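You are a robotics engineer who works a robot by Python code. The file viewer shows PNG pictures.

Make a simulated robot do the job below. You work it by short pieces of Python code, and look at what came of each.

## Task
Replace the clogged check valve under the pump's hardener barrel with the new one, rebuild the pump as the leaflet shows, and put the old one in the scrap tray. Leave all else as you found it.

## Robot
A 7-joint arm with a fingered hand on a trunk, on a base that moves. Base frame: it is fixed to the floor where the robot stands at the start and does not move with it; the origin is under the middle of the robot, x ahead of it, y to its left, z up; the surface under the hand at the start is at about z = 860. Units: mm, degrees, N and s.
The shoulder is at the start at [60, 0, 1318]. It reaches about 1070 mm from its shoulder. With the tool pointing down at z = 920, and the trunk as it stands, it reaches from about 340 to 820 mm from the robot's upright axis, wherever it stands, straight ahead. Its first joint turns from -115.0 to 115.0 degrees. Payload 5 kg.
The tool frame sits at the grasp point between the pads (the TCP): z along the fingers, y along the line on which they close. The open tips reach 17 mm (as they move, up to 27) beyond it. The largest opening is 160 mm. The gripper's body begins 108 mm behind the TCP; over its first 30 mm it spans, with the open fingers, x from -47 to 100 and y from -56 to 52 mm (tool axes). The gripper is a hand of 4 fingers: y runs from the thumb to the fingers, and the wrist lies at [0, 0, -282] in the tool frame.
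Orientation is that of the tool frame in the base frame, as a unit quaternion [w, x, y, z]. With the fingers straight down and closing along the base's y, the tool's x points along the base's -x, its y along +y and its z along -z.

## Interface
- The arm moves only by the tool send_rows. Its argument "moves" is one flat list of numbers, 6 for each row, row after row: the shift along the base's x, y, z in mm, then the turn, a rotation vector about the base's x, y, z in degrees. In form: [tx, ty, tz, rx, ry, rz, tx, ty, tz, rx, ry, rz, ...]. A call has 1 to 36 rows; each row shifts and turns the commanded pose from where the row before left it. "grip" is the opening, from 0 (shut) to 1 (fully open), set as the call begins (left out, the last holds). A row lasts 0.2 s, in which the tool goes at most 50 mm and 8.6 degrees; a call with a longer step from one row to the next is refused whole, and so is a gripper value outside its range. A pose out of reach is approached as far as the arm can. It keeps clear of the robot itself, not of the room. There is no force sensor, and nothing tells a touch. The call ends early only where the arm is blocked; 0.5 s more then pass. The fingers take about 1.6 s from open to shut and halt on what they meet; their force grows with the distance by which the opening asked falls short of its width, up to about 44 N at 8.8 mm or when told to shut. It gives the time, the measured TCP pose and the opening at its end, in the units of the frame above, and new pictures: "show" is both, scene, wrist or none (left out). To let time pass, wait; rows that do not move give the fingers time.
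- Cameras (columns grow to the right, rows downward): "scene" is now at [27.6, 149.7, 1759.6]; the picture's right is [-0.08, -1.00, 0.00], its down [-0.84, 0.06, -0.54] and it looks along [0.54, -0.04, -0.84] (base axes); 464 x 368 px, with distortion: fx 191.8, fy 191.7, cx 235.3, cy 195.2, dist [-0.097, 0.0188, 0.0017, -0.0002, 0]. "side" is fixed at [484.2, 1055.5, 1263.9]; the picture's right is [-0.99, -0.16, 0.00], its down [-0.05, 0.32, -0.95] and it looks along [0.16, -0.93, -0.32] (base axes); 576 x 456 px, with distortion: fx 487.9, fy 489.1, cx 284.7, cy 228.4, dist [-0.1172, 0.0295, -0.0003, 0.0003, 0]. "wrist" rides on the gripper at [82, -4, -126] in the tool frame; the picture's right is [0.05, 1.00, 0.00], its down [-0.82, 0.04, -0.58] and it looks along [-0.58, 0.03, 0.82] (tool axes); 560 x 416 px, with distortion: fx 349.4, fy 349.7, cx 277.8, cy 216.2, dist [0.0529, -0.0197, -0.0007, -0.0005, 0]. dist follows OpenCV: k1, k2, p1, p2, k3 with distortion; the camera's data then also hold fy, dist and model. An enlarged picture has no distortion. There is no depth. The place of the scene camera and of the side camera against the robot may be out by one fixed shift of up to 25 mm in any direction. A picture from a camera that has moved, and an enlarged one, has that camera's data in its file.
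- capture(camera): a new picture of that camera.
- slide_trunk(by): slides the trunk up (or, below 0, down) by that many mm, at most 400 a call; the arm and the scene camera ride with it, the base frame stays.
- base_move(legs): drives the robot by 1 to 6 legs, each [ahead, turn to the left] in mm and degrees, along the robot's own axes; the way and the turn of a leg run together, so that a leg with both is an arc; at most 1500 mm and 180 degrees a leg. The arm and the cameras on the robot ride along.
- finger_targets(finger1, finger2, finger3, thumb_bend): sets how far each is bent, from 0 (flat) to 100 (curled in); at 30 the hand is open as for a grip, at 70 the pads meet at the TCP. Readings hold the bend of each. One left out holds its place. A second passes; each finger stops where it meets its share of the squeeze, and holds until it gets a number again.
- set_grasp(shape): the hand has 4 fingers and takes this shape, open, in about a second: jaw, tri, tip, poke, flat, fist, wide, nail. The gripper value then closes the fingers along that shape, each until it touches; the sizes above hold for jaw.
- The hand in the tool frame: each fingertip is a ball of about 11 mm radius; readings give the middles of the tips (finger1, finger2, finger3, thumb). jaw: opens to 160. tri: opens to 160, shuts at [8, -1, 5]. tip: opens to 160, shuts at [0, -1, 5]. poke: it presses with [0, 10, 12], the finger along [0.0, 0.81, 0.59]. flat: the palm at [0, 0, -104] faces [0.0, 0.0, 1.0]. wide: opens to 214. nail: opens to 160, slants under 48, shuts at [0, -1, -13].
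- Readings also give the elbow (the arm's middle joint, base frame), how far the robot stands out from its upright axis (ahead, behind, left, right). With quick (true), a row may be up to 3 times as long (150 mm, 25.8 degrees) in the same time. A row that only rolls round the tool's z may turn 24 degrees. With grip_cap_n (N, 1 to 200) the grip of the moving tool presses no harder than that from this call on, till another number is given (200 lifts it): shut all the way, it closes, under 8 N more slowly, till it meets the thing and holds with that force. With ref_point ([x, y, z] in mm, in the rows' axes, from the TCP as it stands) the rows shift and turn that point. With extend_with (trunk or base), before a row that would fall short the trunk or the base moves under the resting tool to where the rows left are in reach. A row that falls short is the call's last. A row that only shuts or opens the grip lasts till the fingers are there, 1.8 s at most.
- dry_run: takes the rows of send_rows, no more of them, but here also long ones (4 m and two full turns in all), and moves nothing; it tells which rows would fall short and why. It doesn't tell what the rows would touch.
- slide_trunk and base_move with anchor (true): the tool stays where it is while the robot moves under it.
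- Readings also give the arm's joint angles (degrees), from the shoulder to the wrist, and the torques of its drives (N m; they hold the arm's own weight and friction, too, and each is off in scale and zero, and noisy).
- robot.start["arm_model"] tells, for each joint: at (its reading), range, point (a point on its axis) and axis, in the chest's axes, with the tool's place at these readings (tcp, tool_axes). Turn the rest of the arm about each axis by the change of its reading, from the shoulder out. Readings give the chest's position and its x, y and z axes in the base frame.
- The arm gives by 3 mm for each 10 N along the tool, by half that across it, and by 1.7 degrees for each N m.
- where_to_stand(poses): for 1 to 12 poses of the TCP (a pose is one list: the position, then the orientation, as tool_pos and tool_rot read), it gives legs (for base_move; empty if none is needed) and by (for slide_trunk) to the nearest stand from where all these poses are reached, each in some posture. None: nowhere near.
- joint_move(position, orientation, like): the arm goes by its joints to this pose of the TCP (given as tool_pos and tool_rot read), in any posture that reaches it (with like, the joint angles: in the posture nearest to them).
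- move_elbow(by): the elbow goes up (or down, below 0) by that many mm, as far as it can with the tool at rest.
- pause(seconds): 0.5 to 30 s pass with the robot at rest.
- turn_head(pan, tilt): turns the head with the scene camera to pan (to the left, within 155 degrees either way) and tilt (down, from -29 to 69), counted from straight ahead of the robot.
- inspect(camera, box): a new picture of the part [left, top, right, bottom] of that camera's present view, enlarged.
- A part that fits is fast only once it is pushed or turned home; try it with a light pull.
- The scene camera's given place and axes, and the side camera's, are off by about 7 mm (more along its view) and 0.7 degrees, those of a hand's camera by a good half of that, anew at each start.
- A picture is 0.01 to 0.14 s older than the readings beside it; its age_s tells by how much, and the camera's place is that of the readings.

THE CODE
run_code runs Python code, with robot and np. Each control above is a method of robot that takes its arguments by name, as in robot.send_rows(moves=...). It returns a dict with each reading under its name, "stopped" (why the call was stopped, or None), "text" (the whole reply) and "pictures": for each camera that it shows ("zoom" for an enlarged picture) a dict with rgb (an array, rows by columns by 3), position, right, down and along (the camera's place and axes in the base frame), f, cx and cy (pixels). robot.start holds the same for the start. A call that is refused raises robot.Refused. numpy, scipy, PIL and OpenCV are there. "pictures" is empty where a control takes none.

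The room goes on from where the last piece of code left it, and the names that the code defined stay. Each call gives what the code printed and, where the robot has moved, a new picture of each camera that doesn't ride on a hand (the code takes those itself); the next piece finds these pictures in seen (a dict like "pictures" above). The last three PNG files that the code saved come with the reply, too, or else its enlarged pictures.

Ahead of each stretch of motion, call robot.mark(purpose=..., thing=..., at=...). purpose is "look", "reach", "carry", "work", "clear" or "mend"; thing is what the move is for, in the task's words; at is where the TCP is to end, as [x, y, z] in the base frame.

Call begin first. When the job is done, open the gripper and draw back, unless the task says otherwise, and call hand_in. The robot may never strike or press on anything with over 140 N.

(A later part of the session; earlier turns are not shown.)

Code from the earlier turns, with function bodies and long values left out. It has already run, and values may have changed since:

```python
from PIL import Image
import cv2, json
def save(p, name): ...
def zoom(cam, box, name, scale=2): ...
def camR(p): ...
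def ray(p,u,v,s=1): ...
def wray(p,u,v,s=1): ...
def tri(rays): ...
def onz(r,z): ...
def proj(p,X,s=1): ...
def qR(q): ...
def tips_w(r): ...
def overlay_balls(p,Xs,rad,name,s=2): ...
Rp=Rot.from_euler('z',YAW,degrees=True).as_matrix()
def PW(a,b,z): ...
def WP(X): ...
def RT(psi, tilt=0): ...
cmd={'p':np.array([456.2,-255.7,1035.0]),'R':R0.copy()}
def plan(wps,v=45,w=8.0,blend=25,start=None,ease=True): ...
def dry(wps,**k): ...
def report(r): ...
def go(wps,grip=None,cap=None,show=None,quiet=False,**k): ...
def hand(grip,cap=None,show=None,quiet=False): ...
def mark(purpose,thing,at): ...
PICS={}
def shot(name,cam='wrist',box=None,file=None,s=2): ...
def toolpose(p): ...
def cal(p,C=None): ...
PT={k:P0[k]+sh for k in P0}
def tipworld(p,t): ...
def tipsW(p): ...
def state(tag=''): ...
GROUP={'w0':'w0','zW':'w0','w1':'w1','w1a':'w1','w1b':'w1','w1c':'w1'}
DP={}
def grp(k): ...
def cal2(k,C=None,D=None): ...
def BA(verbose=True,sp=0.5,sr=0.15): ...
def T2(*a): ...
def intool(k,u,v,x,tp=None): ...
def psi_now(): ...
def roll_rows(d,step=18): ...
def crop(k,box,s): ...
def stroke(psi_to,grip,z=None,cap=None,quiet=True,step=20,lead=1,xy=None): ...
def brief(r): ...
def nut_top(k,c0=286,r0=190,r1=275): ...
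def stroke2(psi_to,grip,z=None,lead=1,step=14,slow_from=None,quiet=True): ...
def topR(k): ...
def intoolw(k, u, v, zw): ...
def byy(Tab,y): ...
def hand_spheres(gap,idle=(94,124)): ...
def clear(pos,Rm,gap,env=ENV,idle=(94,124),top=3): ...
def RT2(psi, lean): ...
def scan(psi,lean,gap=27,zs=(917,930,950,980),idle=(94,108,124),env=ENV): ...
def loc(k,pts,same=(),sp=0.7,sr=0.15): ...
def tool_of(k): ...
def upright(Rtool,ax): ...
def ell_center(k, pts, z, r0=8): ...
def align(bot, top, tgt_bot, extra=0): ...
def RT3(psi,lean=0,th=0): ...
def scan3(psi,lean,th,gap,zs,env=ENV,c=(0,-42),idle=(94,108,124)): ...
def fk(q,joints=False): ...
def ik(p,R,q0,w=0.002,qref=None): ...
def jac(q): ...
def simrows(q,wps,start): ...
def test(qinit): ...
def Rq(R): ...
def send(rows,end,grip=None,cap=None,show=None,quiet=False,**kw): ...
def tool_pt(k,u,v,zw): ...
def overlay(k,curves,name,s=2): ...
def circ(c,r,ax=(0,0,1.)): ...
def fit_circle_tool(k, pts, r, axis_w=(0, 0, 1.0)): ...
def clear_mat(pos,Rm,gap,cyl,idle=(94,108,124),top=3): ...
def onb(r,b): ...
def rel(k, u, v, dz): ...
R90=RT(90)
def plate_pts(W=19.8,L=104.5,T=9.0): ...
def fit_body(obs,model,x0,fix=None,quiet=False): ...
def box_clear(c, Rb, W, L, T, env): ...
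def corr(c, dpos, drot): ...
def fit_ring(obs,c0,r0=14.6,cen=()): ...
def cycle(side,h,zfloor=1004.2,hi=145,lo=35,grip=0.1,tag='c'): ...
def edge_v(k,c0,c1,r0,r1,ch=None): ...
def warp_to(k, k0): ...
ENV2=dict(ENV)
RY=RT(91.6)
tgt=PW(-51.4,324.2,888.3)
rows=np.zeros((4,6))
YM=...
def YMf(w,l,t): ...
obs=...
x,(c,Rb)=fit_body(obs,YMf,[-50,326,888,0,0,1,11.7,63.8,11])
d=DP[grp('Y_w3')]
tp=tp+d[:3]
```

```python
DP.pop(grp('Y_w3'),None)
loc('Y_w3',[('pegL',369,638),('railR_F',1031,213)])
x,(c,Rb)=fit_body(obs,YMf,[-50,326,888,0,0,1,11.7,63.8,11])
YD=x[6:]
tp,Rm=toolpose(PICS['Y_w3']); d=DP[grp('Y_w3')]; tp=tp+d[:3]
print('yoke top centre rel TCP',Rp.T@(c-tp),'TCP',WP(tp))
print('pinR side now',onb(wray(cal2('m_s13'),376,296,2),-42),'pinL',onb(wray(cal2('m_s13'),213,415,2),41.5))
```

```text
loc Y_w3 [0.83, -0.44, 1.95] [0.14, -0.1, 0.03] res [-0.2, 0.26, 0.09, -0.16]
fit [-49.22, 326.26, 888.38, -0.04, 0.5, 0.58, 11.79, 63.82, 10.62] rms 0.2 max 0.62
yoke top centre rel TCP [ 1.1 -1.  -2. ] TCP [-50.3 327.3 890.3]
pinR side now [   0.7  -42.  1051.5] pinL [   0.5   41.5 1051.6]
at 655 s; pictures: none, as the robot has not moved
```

```python
RY2=RT(91.3)
mark('carry','yellow yoke',PW(-0.9,-0.5,1038.5))
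wps=[(PW(-51.4,324.2,915),RY,18),(PW(-40,270,1060),RY2),(PW(-10,130,1100),RY2),(PW(-0.9,-0.5,1100),RY2,35),(PW(-0.9,-0.5,1069),RY2,14)]
rows,end=plan(wps,blend=[12,60,50,15]); p=cmd['p'].copy()
for r_ in rows: p=p+r_[:3]; print(np.round(WP(p),0).tolist(),end=' ')
r=send(rows,end,0.05,15,None,False)
shot('Y_w4','wrist',[200,0,400,330],'a.png'); shot('Y_s4','side',[315,140,405,212],'b.png'); shot('Y_wf4','wrist',None,'c.png'); state()
```

```text
[-51.0, 324.0, 898.0] [-51.0, 322.0, 921.0] [-48.0, 307.0, 961.0] [-45.0, 292.0, 1002.0] [-40.0, 271.0, 1039.0] [-33.0, 239.0, 1066.0] [-25.0, 199.0, 1080.0] [-16.0, 159.0, 1091.0] [-11.0, 121.0, 1098.0] [-7.0, 85.0, 1100.0] [-5.0, 52.0, 1100.0] [-2.0, 19.0, 1100.0] [-1.0, -0.0, 1089.0] [-1.0, -0.0, 1075.0] [-1.0, -0.0, 1069.0] t 658.7 stop None pump [  -2.7    1.6 1068.9] err(pump) [-1.8  2.1 -0.1] rot [-0.09, 0.07, 0.06] gap 18.7
  tips [[30.2, 19.2, 7.1], [-0.1, 18.0, 7.1], [-29.8, 16.7, 5.9], [-0.5, -23.9, 4.5]] bend [66.0, 66.0, 67.0, 64.0]
  q [59.7, 49.1, 71.9, 126.5, 135.8, -64.3, 81.7] tau [-0.36, -17.95, 8.52, -3.9, 0.02, 0.08, 0.41]
 cam-derived TCP [  -0.     0.1 1068. ] err [ 0.9  0.6 -1. ] rot [-0.24, 0.11, -0.06]
at 659 s; pictures: scene, side, a.png, b.png, c.png
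```

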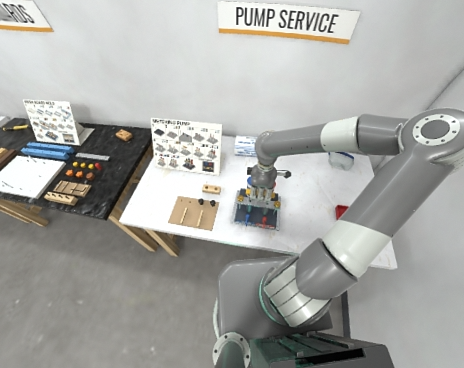

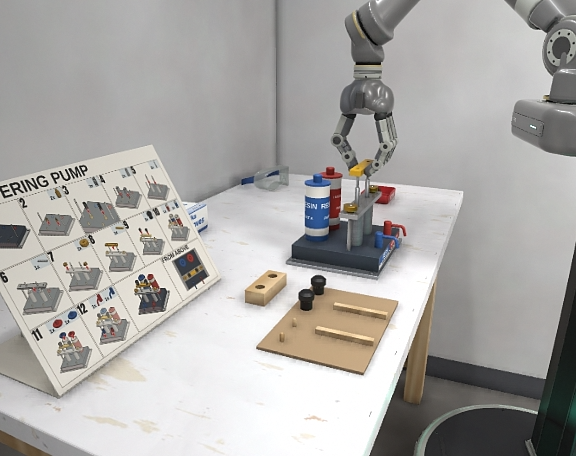

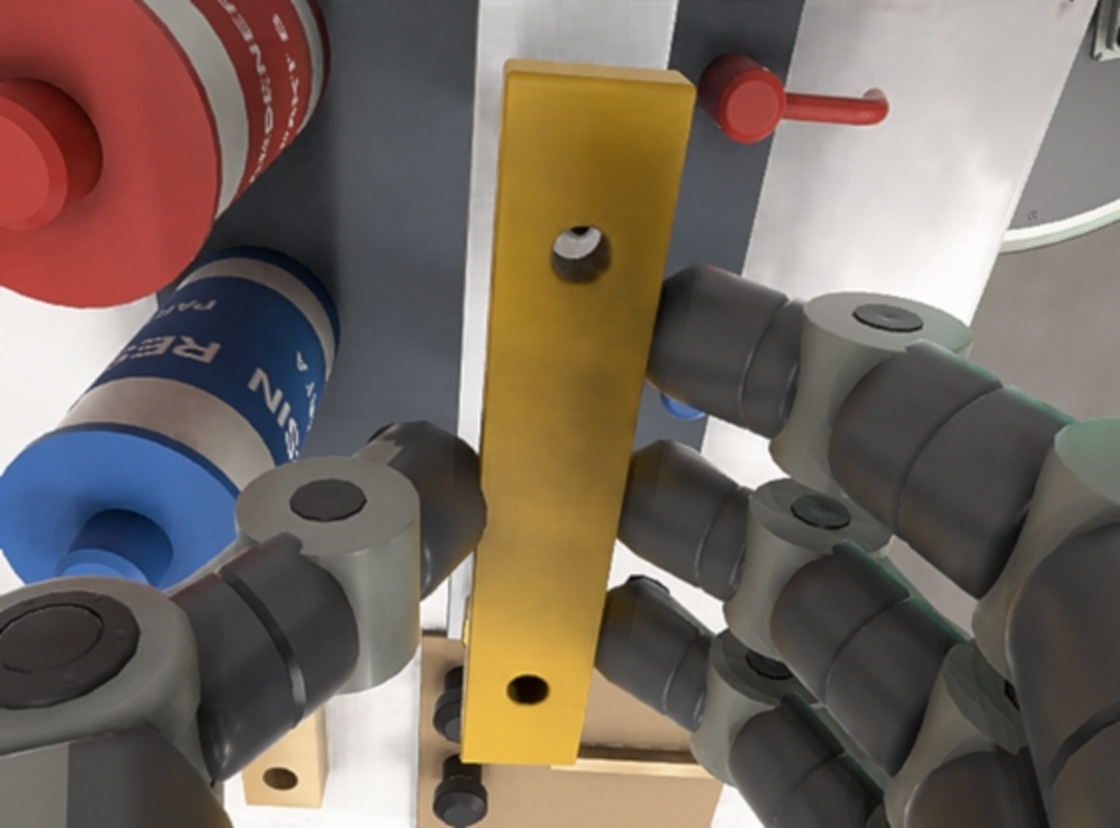

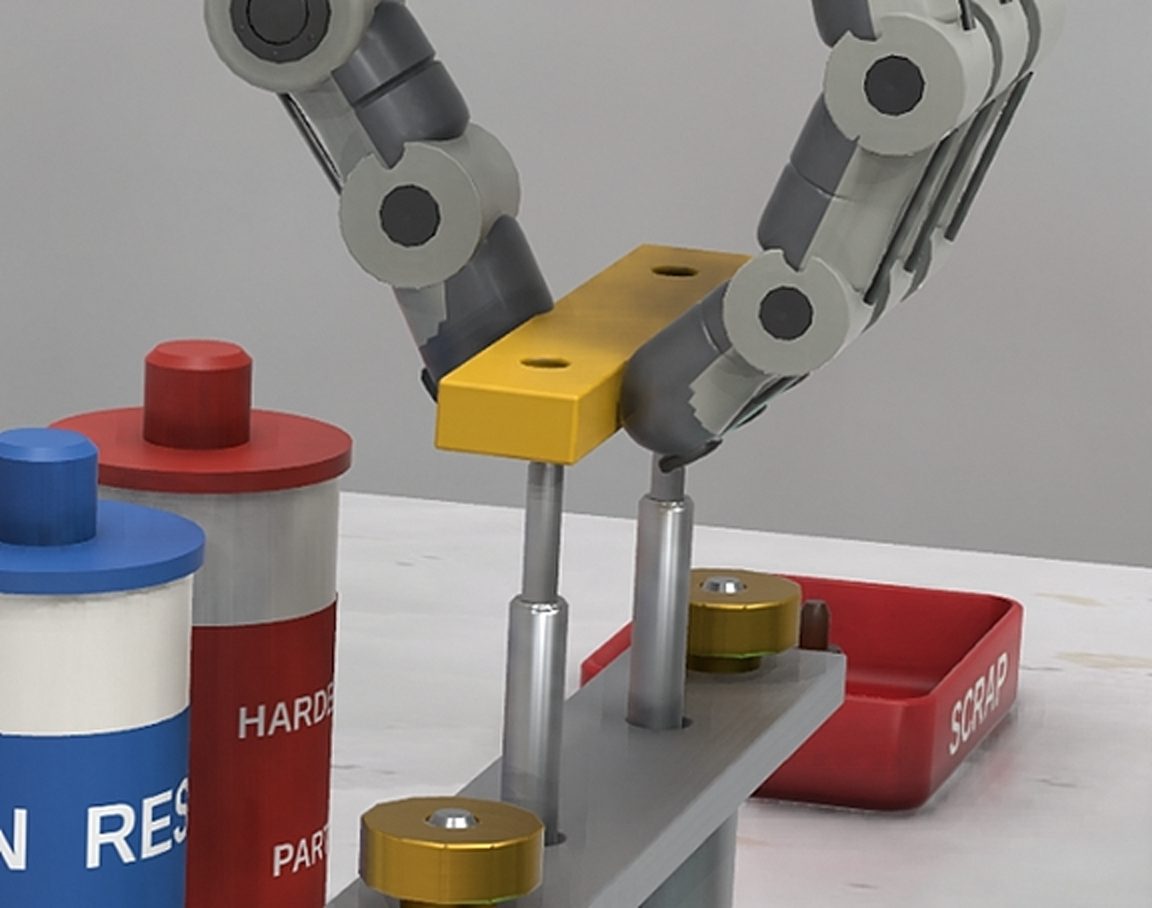

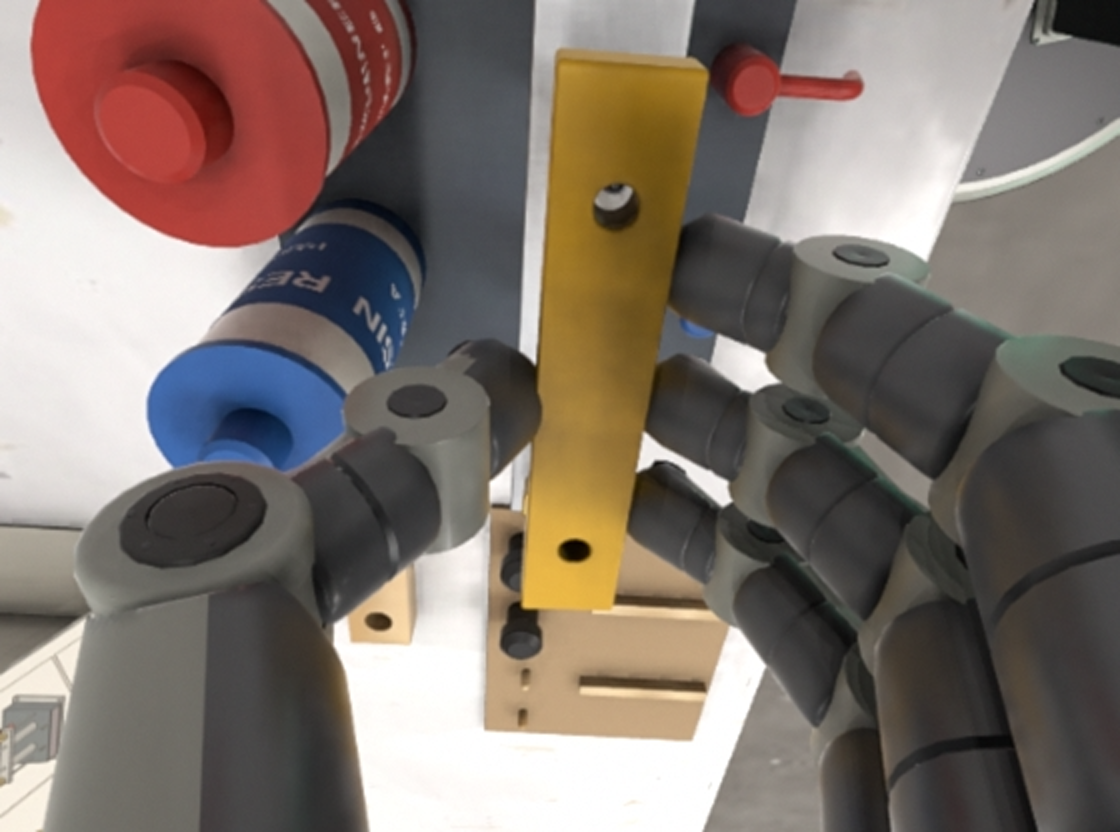

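```python
GROUP['Y_wf4']='Y_w4'
loc('Y_w4',[('spR',751,107),('lidR',149,130,'Y_wf4'),('matBL',485,729,'Y_wf4'),('matFL',693,739,'Y_wf4')],same=('Y_wf4',))
obs=[('Y_w4','hR',581,254),('Y_w4','hL',528,689),('Y_w4','cFL',576,765),('Y_w4','cBL',462,761),('Y_w4','cFR',696,86),('Y_w4','cBR',505,72),
     ('Y_s4','hR',675,271),('Y_s4','hL',546,363),('Y_s4','cFL',577,397),('Y_s4','cBL',439,383),('Y_s4','cBR',641,244),('Y_s4','bFL',573,464),('Y_s4','bBL',435,448)]
x,(c,Rb)=fit_body(obs,YMf,[0,0,1068,0,0,0,11.7,63.8,11])
for n in ('hR','hL'): print(n,WP(c+Rb@(np.array(YM[n],float)+[0,0,-x[8]])))
for n,P_ in (('pinR',PW(0.8,-42,1051.5)),('pinL',PW(0.5,41.5,1051.6))): print(n,proj(cal2('Y_w4'),P_,2),proj(cal2('Y_s4'),P_,2))
print(onb(wray(cal2('Y_s4'),544,500,2),41.5),onb(wray(cal2('Y_s4'),668,485,2),-42))
shot('Y_w4z','wrist',[278,72,338,132],'a.png')
shot('Y_s4z','side',[344,156,380,192],'b.png')
```

```text
loc Y_w4 [-0.23, 1.18, 0.21] [0.1, 0.07, -0.15] res [0.07, -0.04, -0.02, 0.08, 0.43, -0.03, -0.46, 0.14]
fit [1.19, 0.22, 1066.52, -0.41, -0.96, 0.05, 11.77, 63.87, 11.12] rms 0.11 max 0.22
hR [   1.4  -41.9 1055.7]
hL [   1.3   42.1 1055.1]
pinR [[576.8 221.7]] [[672.  356.3]]
pinL [[530.8 634.9]] [[545.4 449. ]]
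[   0.3   41.5 1042.9] [   0.2  -42.  1028.1]
at 659 s; pictures: a.png, b.png
```

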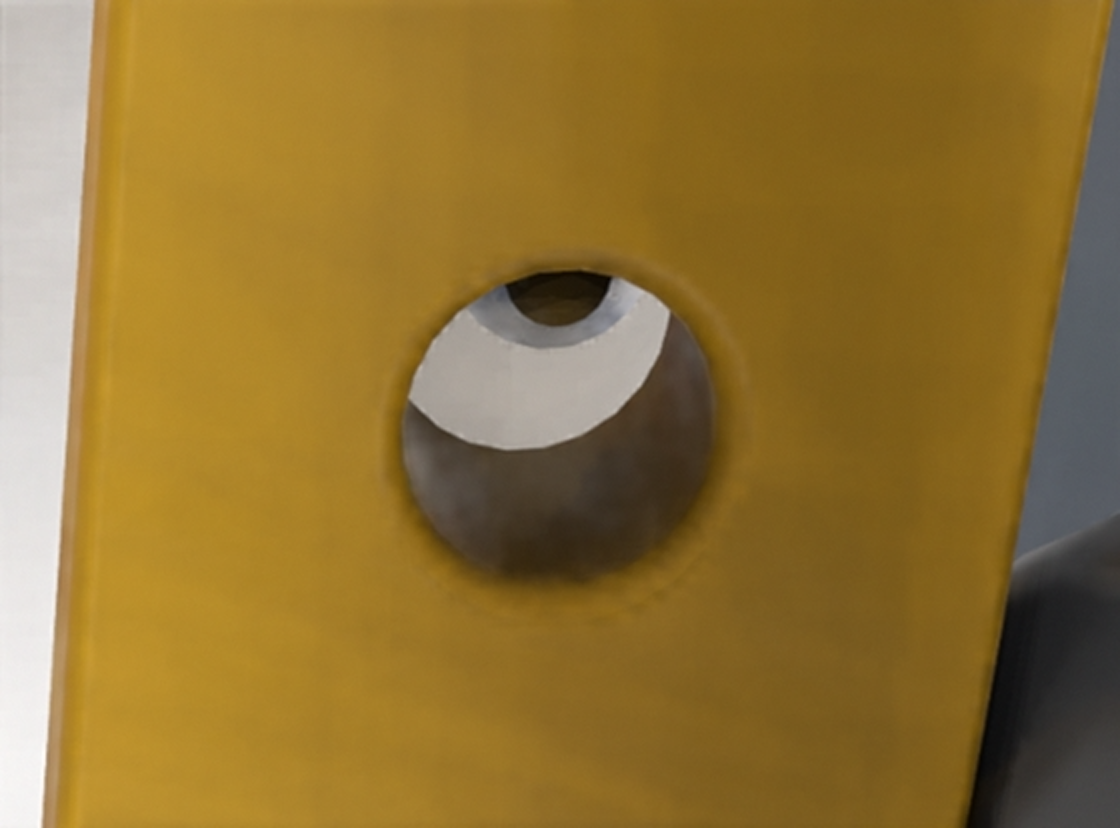

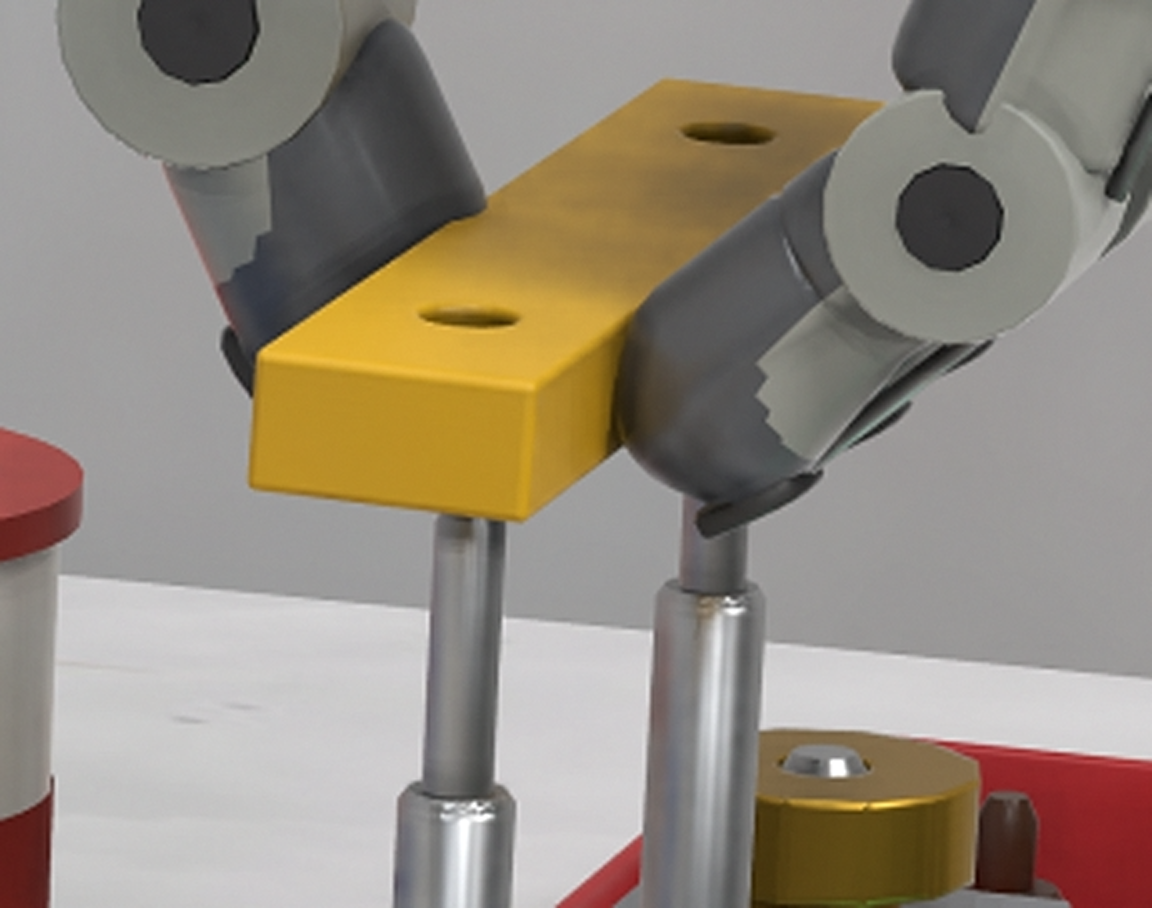

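```python
print('pinR tip',WP(onz(wray(cal2('Y_w4z',None,{'Y_w4z':DP['Y_w4']}),559,276,2),1051.5)))
p1,R1=corr(c,(-0.8,-0.2,0),(0.4,0.7,0))
r=go([(p1+[0,0,-2],R1,6),(p1+[0,0,-20],R1,7)],grip=0.05,blend=1)
shot('Y_w5','wrist',[200,0,400,330],'a.png'); shot('Y_s5','side',[315,140,405,212],'b.png'); state()
```

```text
pinR tip [   0.1  -41.3 1051.5]
t 659.8 stop None pump [  -1.3    1.2 1047.2] err(pump) [ 0.4  1.9 -1.8] rot [-0.26, 0.06, -0.02] gap 18.8
  tips [[30.6, 19.2, 5.6], [-0.1, 18.0, 7.1], [-31.2, 17.9, 5.9], [-0.5, -23.9, 4.5]] bend [66.0, 66.0, 66.0, 64.0]
  q [58.6, 51.7, 69.8, 126.3, 132.9, -63.5, 82.5] tau [0.67, -19.23, 8.78, -3.08, 0.13, -0.01, 0.4]
 cam-derived TCP [   0.     1.5 1047.6] err [ 1.7  2.2 -1.4] rot [-0.23, 0.1, -0.1]
at 660 s; pictures: scene, side, a.png, b.png
```

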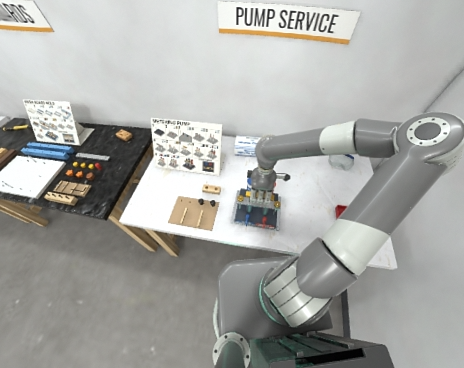

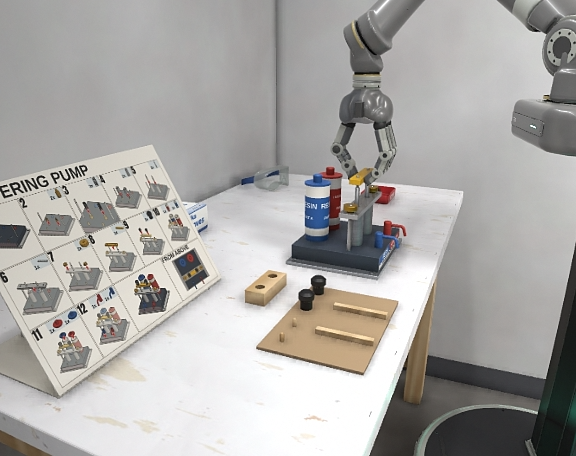

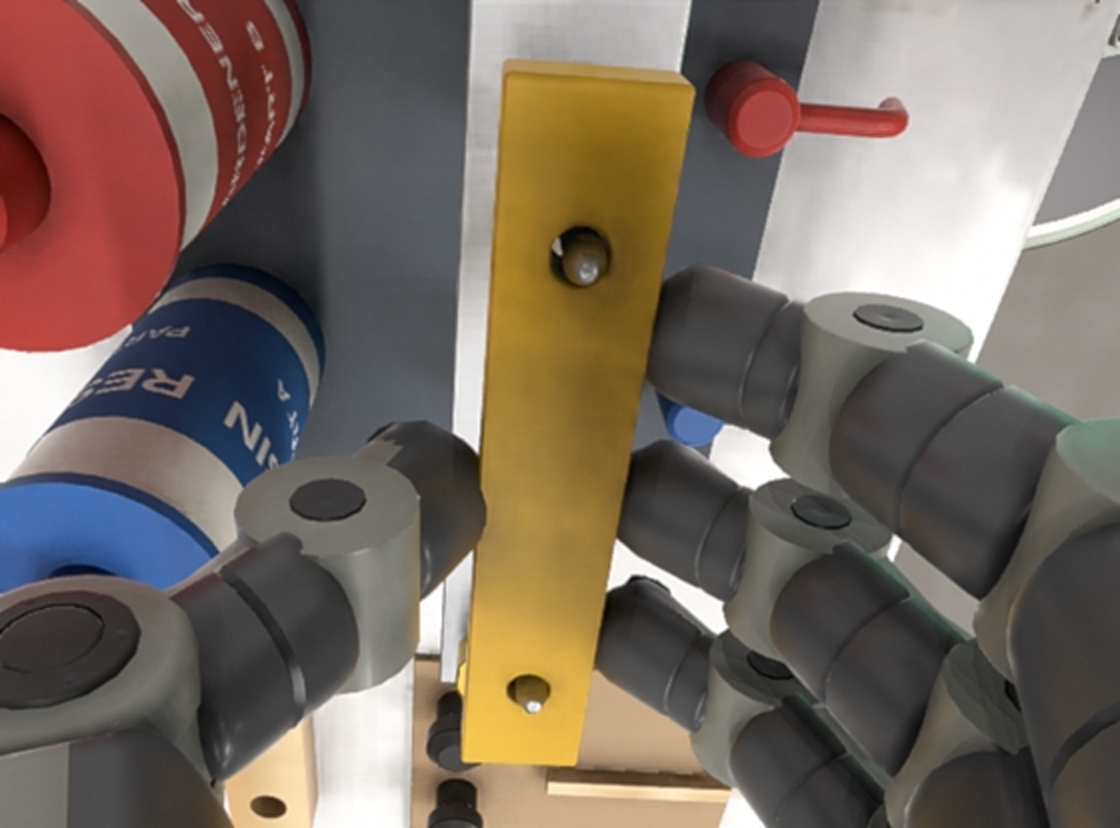

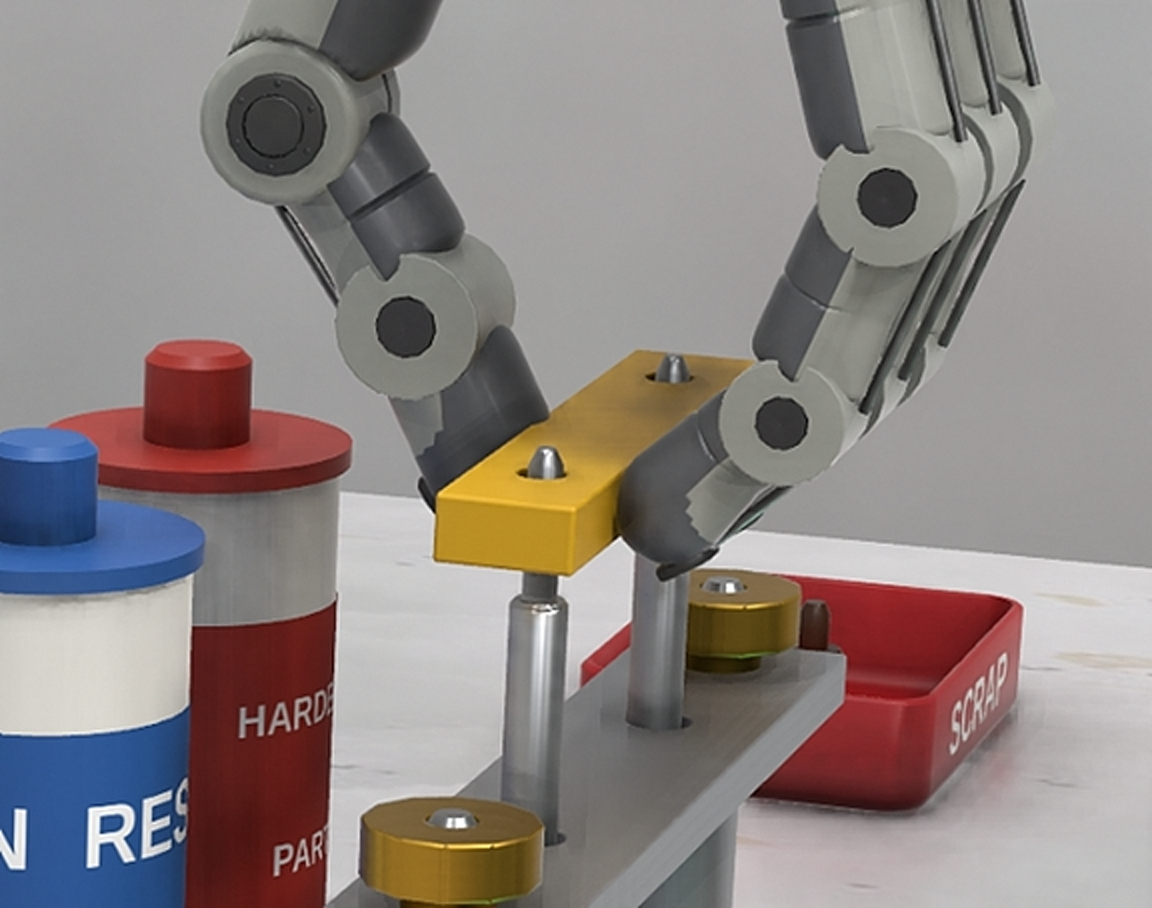

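```python
obs=[('Y_w5','cFL',576,765),('Y_w5','cBL',462,761),('Y_w5','cFR',696,86),('Y_w5','cBR',505,72),
     ('Y_s5','cFL',574,508),('Y_s5','cBL',438,493),('Y_s5','cBR',636,350),('Y_s5','bFL',570,576),('Y_s5','bBL',434,560)]
x,(c,Rb)=fit_body(obs,YMf,[0,0,1046,0,0,0,11.7,63.8,11])
dz=1037.2-x[2]; print(dz)
r=go([(cmd['p']+Rp@np.array([-0.6,-0.3,dz]),None,6)],grip=0.05)
shot('Y_w6','wrist',[200,0,400,330],'a.png'); shot('Y_s6','side',[315,140,405,212],'b.png'); state()
```

```text
fit [1.44, -0.53, 1047.36, -0.08, -0.58, 0.21, 11.61, 63.09, 11.45] rms 0.17 max 0.42
-10.160289423153472
t 660.7 stop None pump [  -2.1    1.5 1039.4] err(pump) [0.2 2.6 0.5] rot [-0.19, 0.15, -0.02] gap 18.8
  tips [[30.6, 19.2, 5.6], [-0.1, 18.0, 7.1], [-31.2, 17.9, 5.9], [-0.5, -23.9, 4.5]] bend [66.0, 66.0, 67.0, 64.0]
  q [57.6, 52.3, 68.4, 126.6, 131.2, -62.4, 83.3] tau [-0.2, -19.52, 8.86, -3.04, 0.08, -0.09, 0.46]
 cam-derived TCP [  -1.1    1.9 1036.6] err [ 1.1  2.9 -2.3] rot [-0.2, 0.02, -0.1]
at 661 s; pictures: scene, side, a.png, b.png
```

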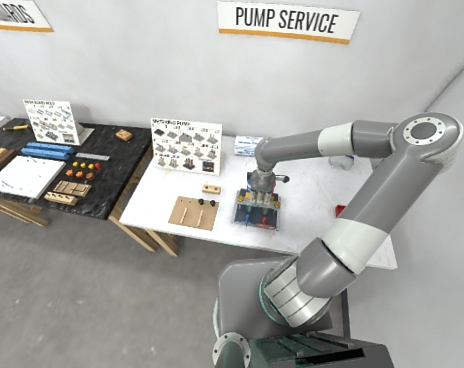

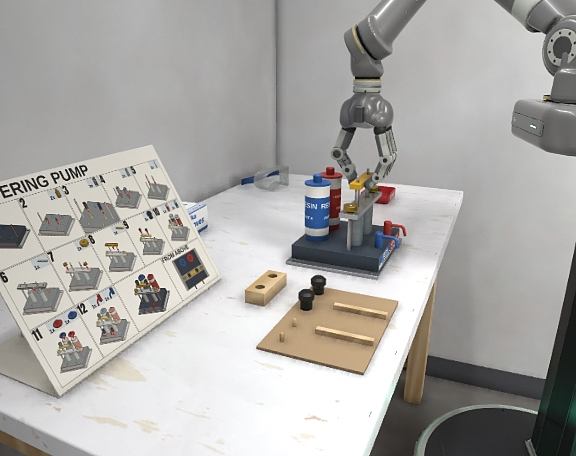

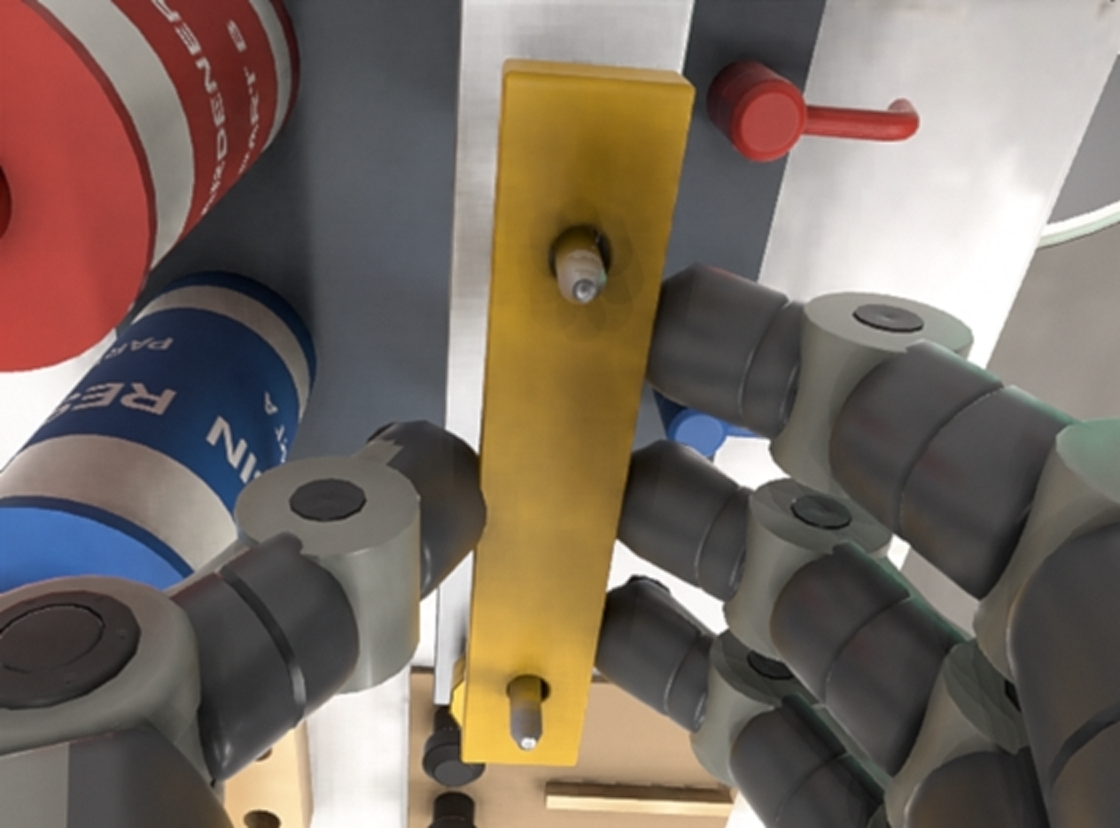

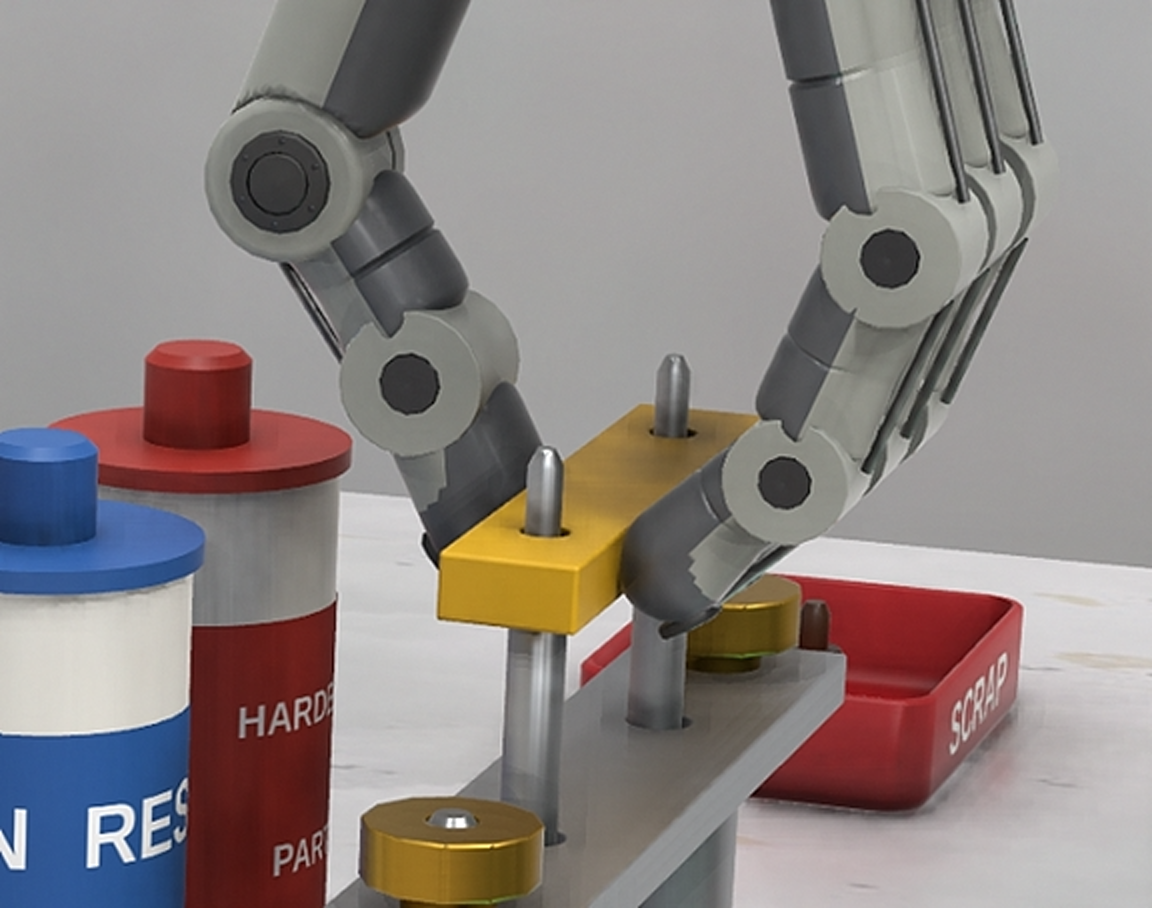

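```python
for n,(u,v) in (('ykFL',(577,566)),('ykBL',(440,553))): print(n,proj(cal2('Y_s6'),PT[n],2),(u,v))
im=[warp_to(k,'Y_s6') for k in ('y0s','k2s')]
Image.fromarray(cv2.resize(np.hstack([im[0][130:400,190:440],PICS['Y_s6']['rgb'][130:400,190:440]]),None,fx=2,fy=2,interpolation=cv2.INTER_CUBIC)).save('a.png')
Image.fromarray(np.vstack([np.hstack([PICS[k]['rgb'][:414,:560] for k in ('k1','k2')]),np.hstack([PICS[k]['rgb'][:414,:560] for k in ('kl2','kl4')])])).save('b.png')
Image.fromarray(cv2.resize(PICS['k2s']['rgb'],None,fx=2,fy=2,interpolation=cv2.INTER_CUBIC)).save('c.png')
for k in ('k2','k3','kl2','kl4'): print(k,PICS[k]['read']['fingertips'],PICS[k]['read']['finger_gap'],WP(toolpose(PICS[k])[0]))
```

```text
ykFL [[570.6 571.9]] (577, 566)
ykBL [[437.5 555. ]] (440, 553)
k2 [[29.7, 14.5, 4.3], [-0.2, 26.4, 7.5], [-29.0, 14.7, 3.7], [-0.2, -21.3, 2.6]] 22.0 [   1.1  -40.5 1063.9]
k3 [[30.4, 13.9, 4.1], [-0.2, 26.4, 7.5], [-29.9, 14.1, 3.7], [0.4, -21.3, 3.3]] 19.4 [   3.8  -40.1 1072.5]
kl2 [[29.8, 16.2, 3.9], [0.1, 26.9, 6.8], [-29.7, 15.7, 4.0], [0.2, -19.9, 3.0]] 22.6 [   4.8   42.9 1065.1]
kl4 [[30.3, 34.9, 6.5], [0.1, 35.3, 6.3], [-30.4, 33.8, 6.5], [-0.3, -35.6, 4.3]] 48.3 [ 17.  305.4 890.5]
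at 661 s; pictures: a.png, b.png, c.png
```

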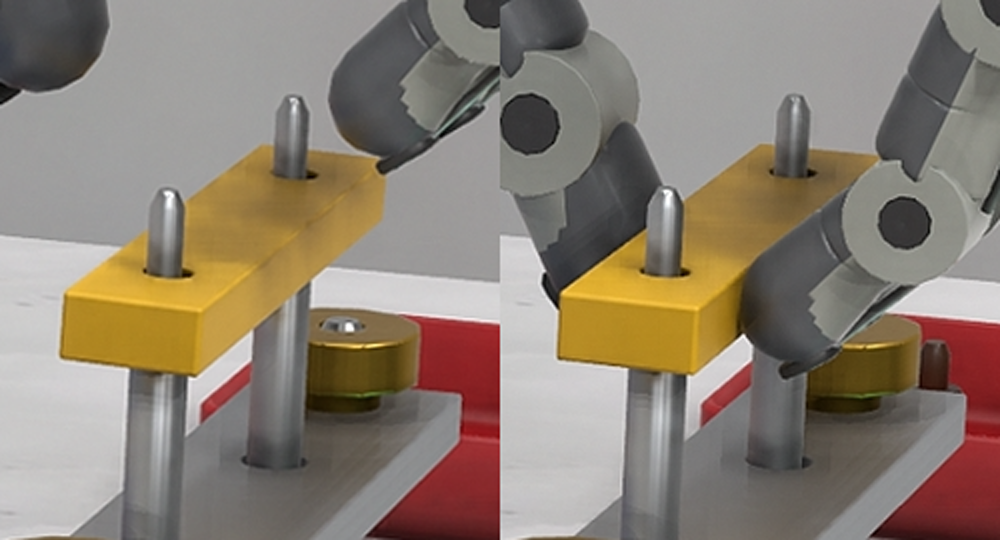

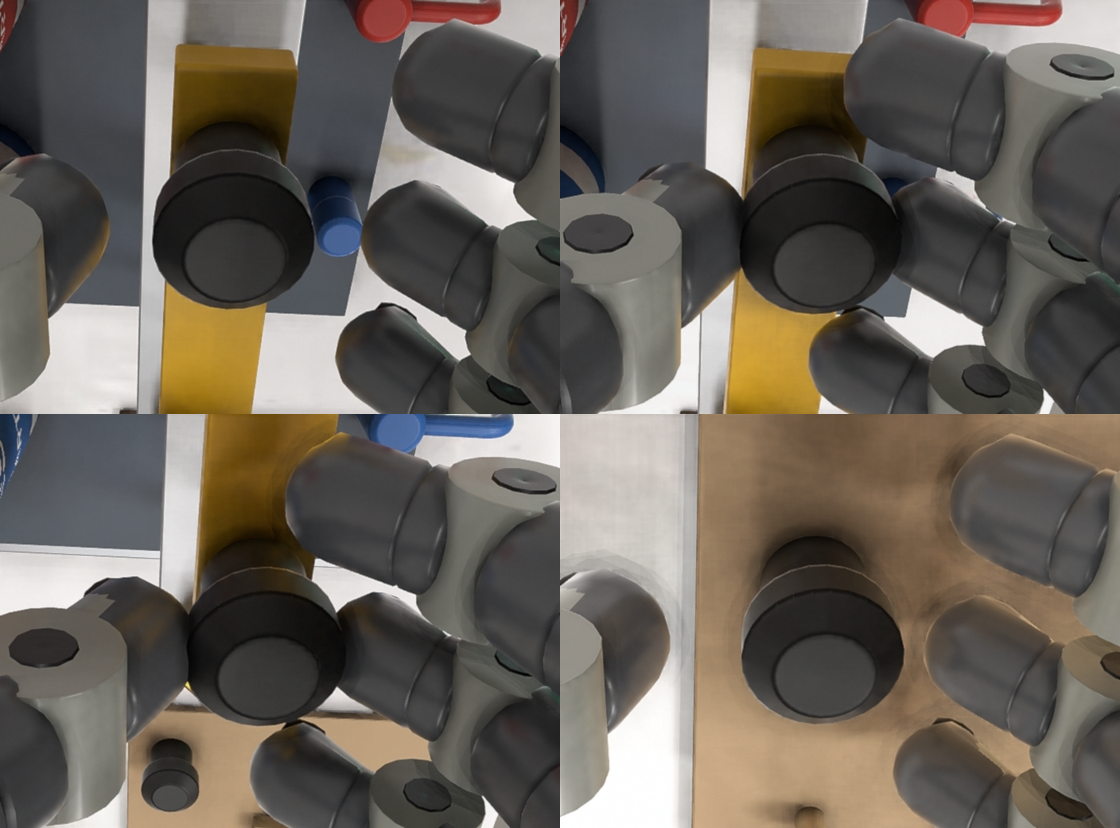

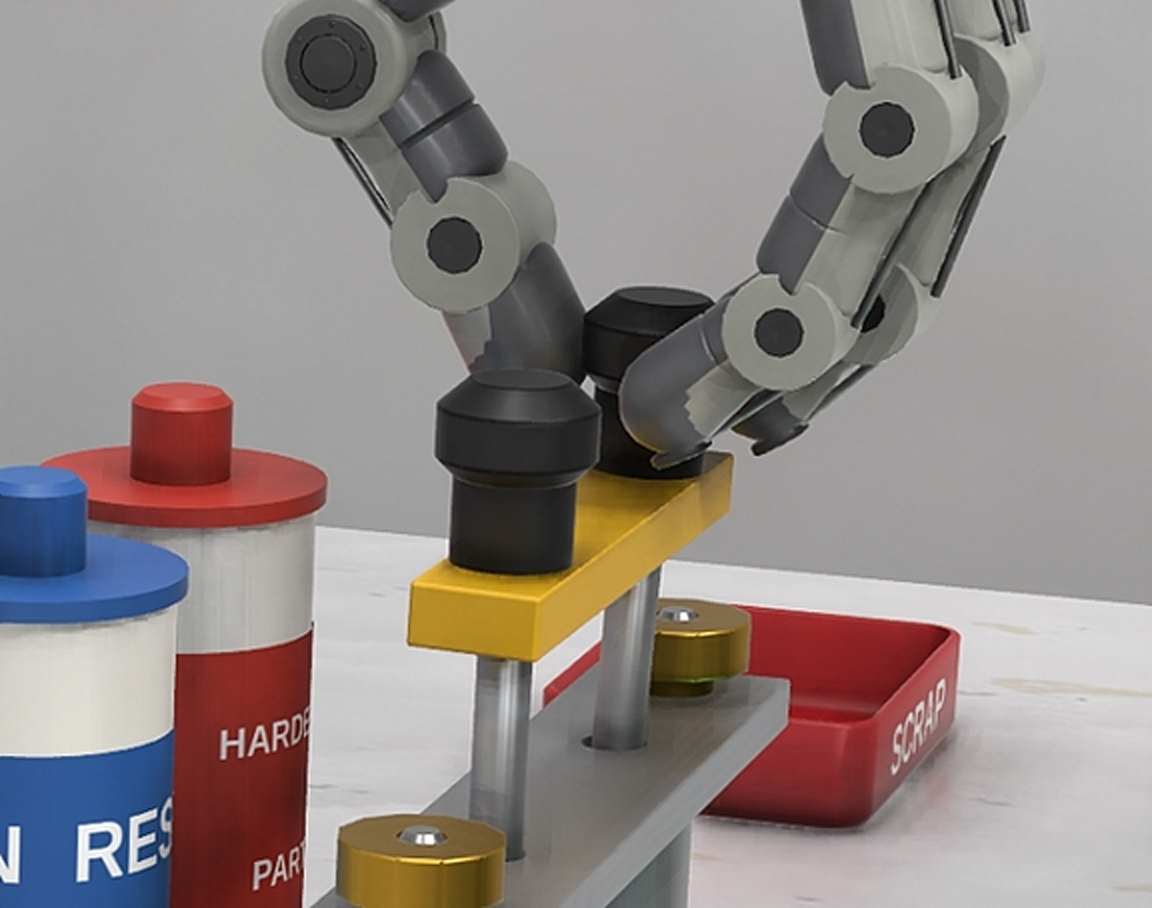

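```python
ENV2.update({'ykM':(0,0,13,1026,1037),'ykL':(0,52,16,1026,1037),'ykR':(0,-52,16,1026,1037)})
wps=[(cmd['p']+[0,0,48],R90,25),(PW(10,130,1090),R90),(PW(16.5,234,1010),R90),(PW(16.5,234,930),R90,25)]
rows,end=plan(wps,blend=[18,50,35]); p=cmd['p'].copy()
cl=[]
for r_ in rows: p=p+r_[:3]; cl.append((np.round(WP(p),0).tolist(),clear(WP(p),R90,48,ENV2,idle=(35,),top=1)))
for c_ in cl: print(c_)
print(clear((16.5,237,892),R90,48,ENV2,idle=(35,),top=2))
if min(c_[1][0][0] for c_ in cl)>4:
    mark('clear','yellow yoke',cmd['p']+[0,0,48])
    r=hand(0.3,quiet=True); print(r['finger_gap'])
    mark('reach','right black knob',PW(16.5,234,892))
    r=send(rows,end,0.3,None,None,False)
    shot('K_w','wrist',None,'a.png'); shot('K_s','side',[270,240,370,340],'b.png'); state()
```

```text
([-2.0, -1.0, 1052.0], [(10.5, 'ykM', 'th')])
([-2.0, -0.0, 1076.0], [(28.1, 'pinL', 'idle')])
([1.0, 33.0, 1088.0], [(31.9, 'pinL', 'f2')])
([5.0, 75.0, 1089.0], [(29.6, 'pinL', 'idle')])
([9.0, 117.0, 1085.0], [(39.4, 'ykL', 'idle')])
([12.0, 156.0, 1069.0], [(55.7, 'ykL', 'idle')])
([14.0, 190.0, 1044.0], [(60.4, 'nutL', 'idle')])
([16.0, 221.0, 1017.0], [(71.6, 'plate', 'idle')])
([16.0, 233.0, 989.0], [(79.4, 'plate', 'idle')])
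([17.0, 234.0, 964.0], [(80.6, 'plate', 'idle')])
([17.0, 234.0, 941.0], [(68.0, 'nutL', 'cam')])
([17.0, 234.0, 930.0], [(59.3, 'nutL', 'cam')])
[(36.4, 'plate', 'cam'), (36.7, 'nutL', 'cam')]
46.7
t 664.9 stop None pump [ 16.1 234.  928.4] err(pump) [-0.4  0.  -1.6] rot [-0.18, 0.14, 0.06] gap 47.0
  tips [[30.2, 34.8, 7.1], [1.1, 34.2, 7.3], [-30.4, 33.6, 6.9], [0.4, -36.6, 3.8]] bend [58.0, 58.0, 58.0, 58.0]
  q [16.3, 67.7, 53.5, 102.2, 125.3, -60.8, 102.6] tau [0.13, -27.24, 9.88, -2.55, 0.16, 0.04, 0.51]
 cam-derived TCP [ 17.6 235.6 928.7] err [ 1.1  1.6 -1.3] rot [-0.19, 0.03, 0.15]
at 665 s; pictures: scene, side, a.png, b.png
```

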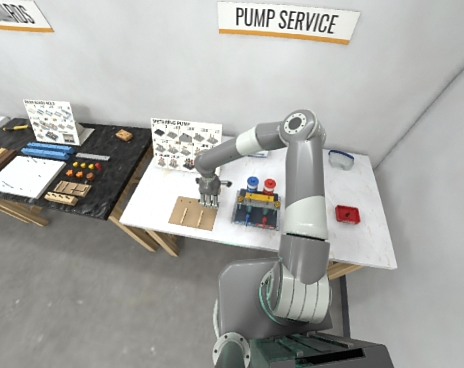

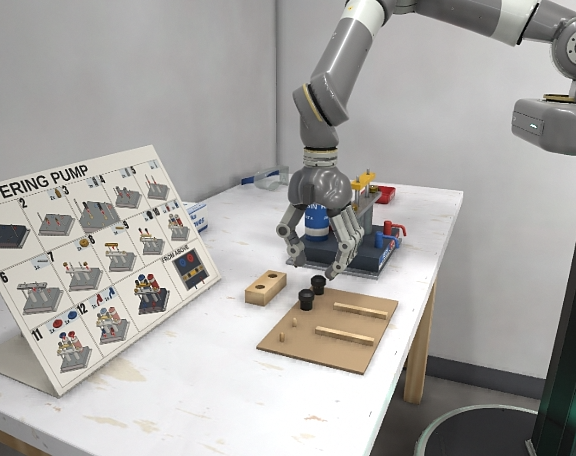

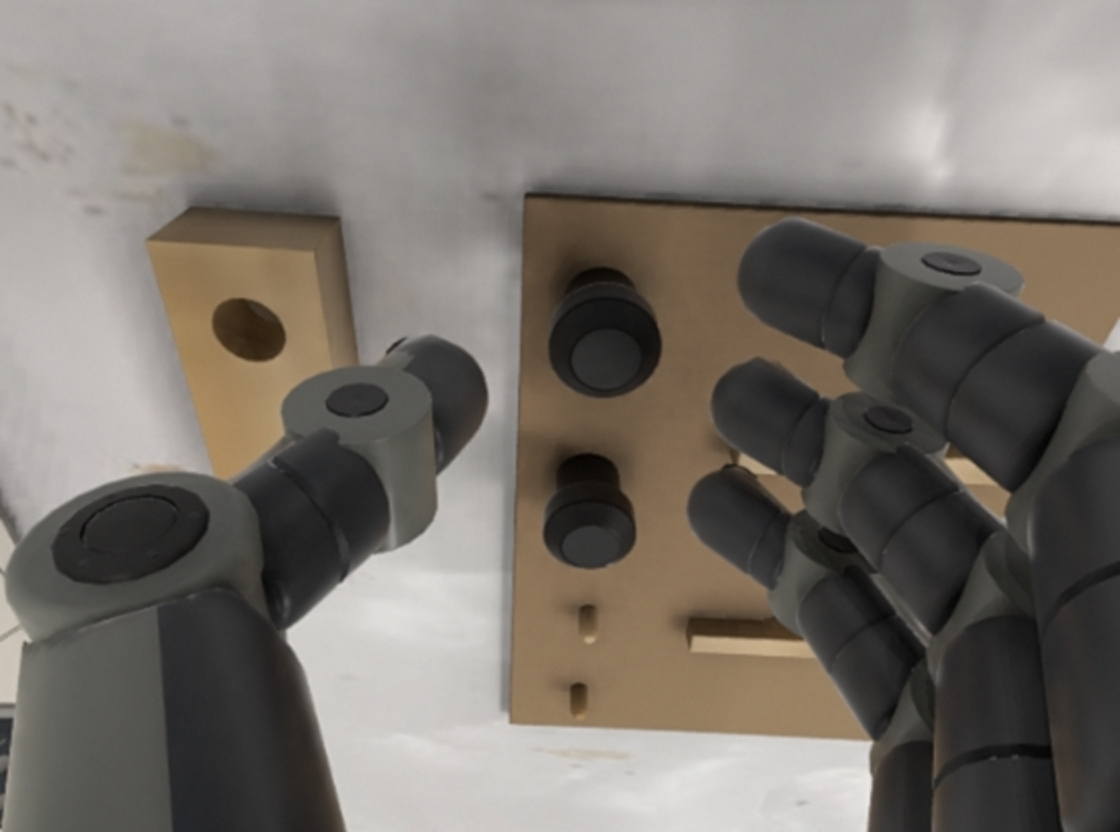

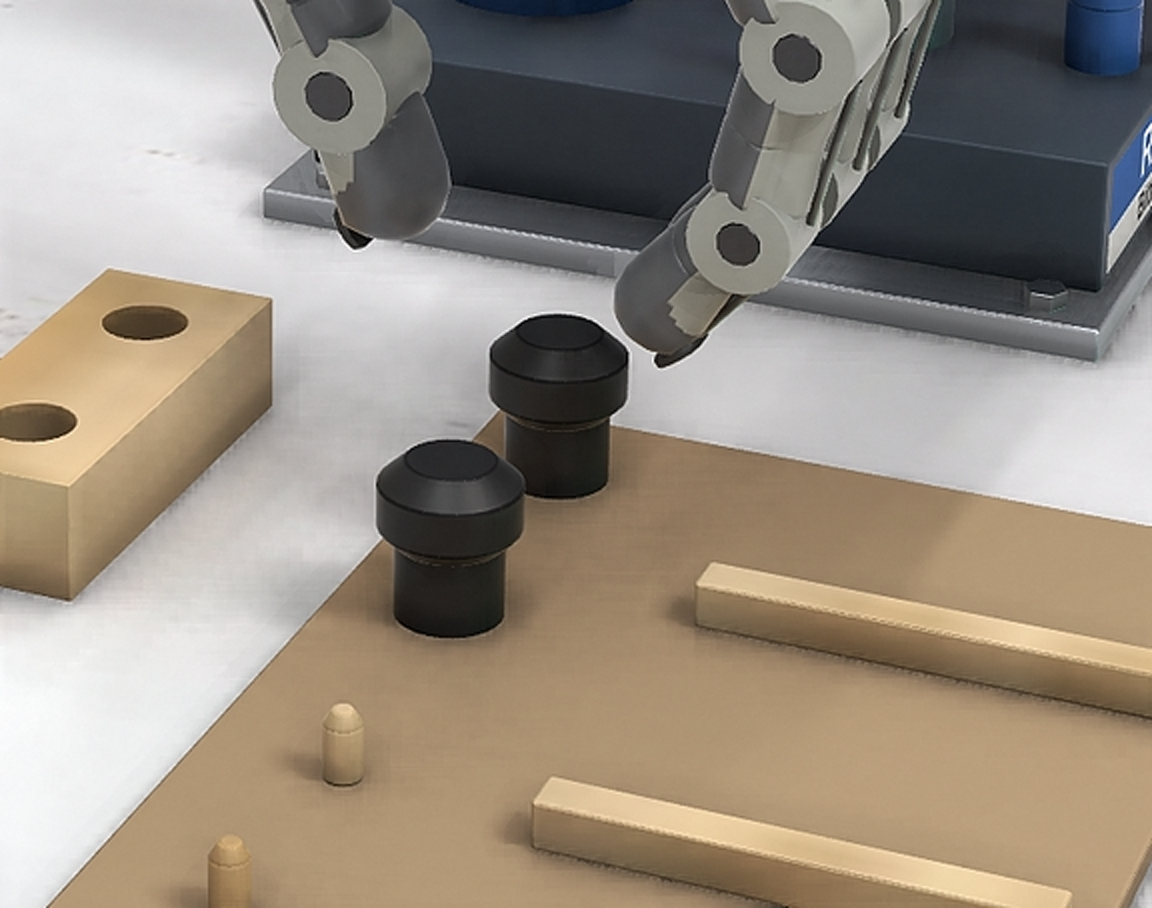

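```python
print('raw',WP(onz(wray(cal2('K_w'),605,358,2),898.9)),WP(onz(wray(cal2('K_w'),591,546,2),898.9)))
loc('K_w',[('matBL',509,722),('matBR',525,197),('pegL',578,713),('pegR',588,637),('holeR',249,329),('railL_B',689,642)])
for nm,(u,v),(us,vs) in [('kR',(605,358),(559,332)),('kL',(591,546),(451,460))]:
    X,e=T2(('K_w',u,v),('K_s',us,vs)); print(nm,WP(X),e)
```

```text
raw [ 14.6 238.2 898.9] [ 12.7 302.3 898.9]
loc K_w [-1.35, -1.47, 1.57] [-0.01, 0.19, 0.03] res [-0.18, -0.59, -0.03, -0.34, -0.13, 0.52, 0.08, 0.14, -0.03, 0.09, 0.48, 0.15]
kR [ 12.9 237.6 898.8] [0.0, 0.0]
kL [ 11.1 302.4 899. ] [0.1, 0.1]
at 665 s; pictures: none, as the robot has not moved
```

```python
r=go([(PW(16.3,236.6,908),R90,14),(PW(16.3,236.6,892.3),R90,9)],grip=0.3,blend=5)
shot('K_w2','wrist',[200,100,400,260],'a.png'); state()
print(rel('K_w2',0,0,0) if False else '')
```

```text
t 666.2 stop None pump [ 17.4 238.6 891.1] err(pump) [ 1.1  2.  -1.2] rot [-0.16, -0.02, 0.22] gap 47.0
  tips [[30.2, 34.8, 7.1], [1.1, 34.2, 7.3], [-30.4, 33.6, 6.9], [0.4, -36.6, 3.8]] bend [58.0, 58.0, 58.0, 58.0]
  q [14.6, 71.7, 51.3, 99.9, 121.5, -58.9, 103.3] tau [-0.44, -27.64, 9.64, -2.01, 0.13, -0.02, 0.4]
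 cam-derived TCP [ 17.5 238.3 891.1] err [ 1.2  1.7 -1.2] rot [-0.3, 0.04, 0.16]
at 666 s; pictures: scene, side, a.png
```

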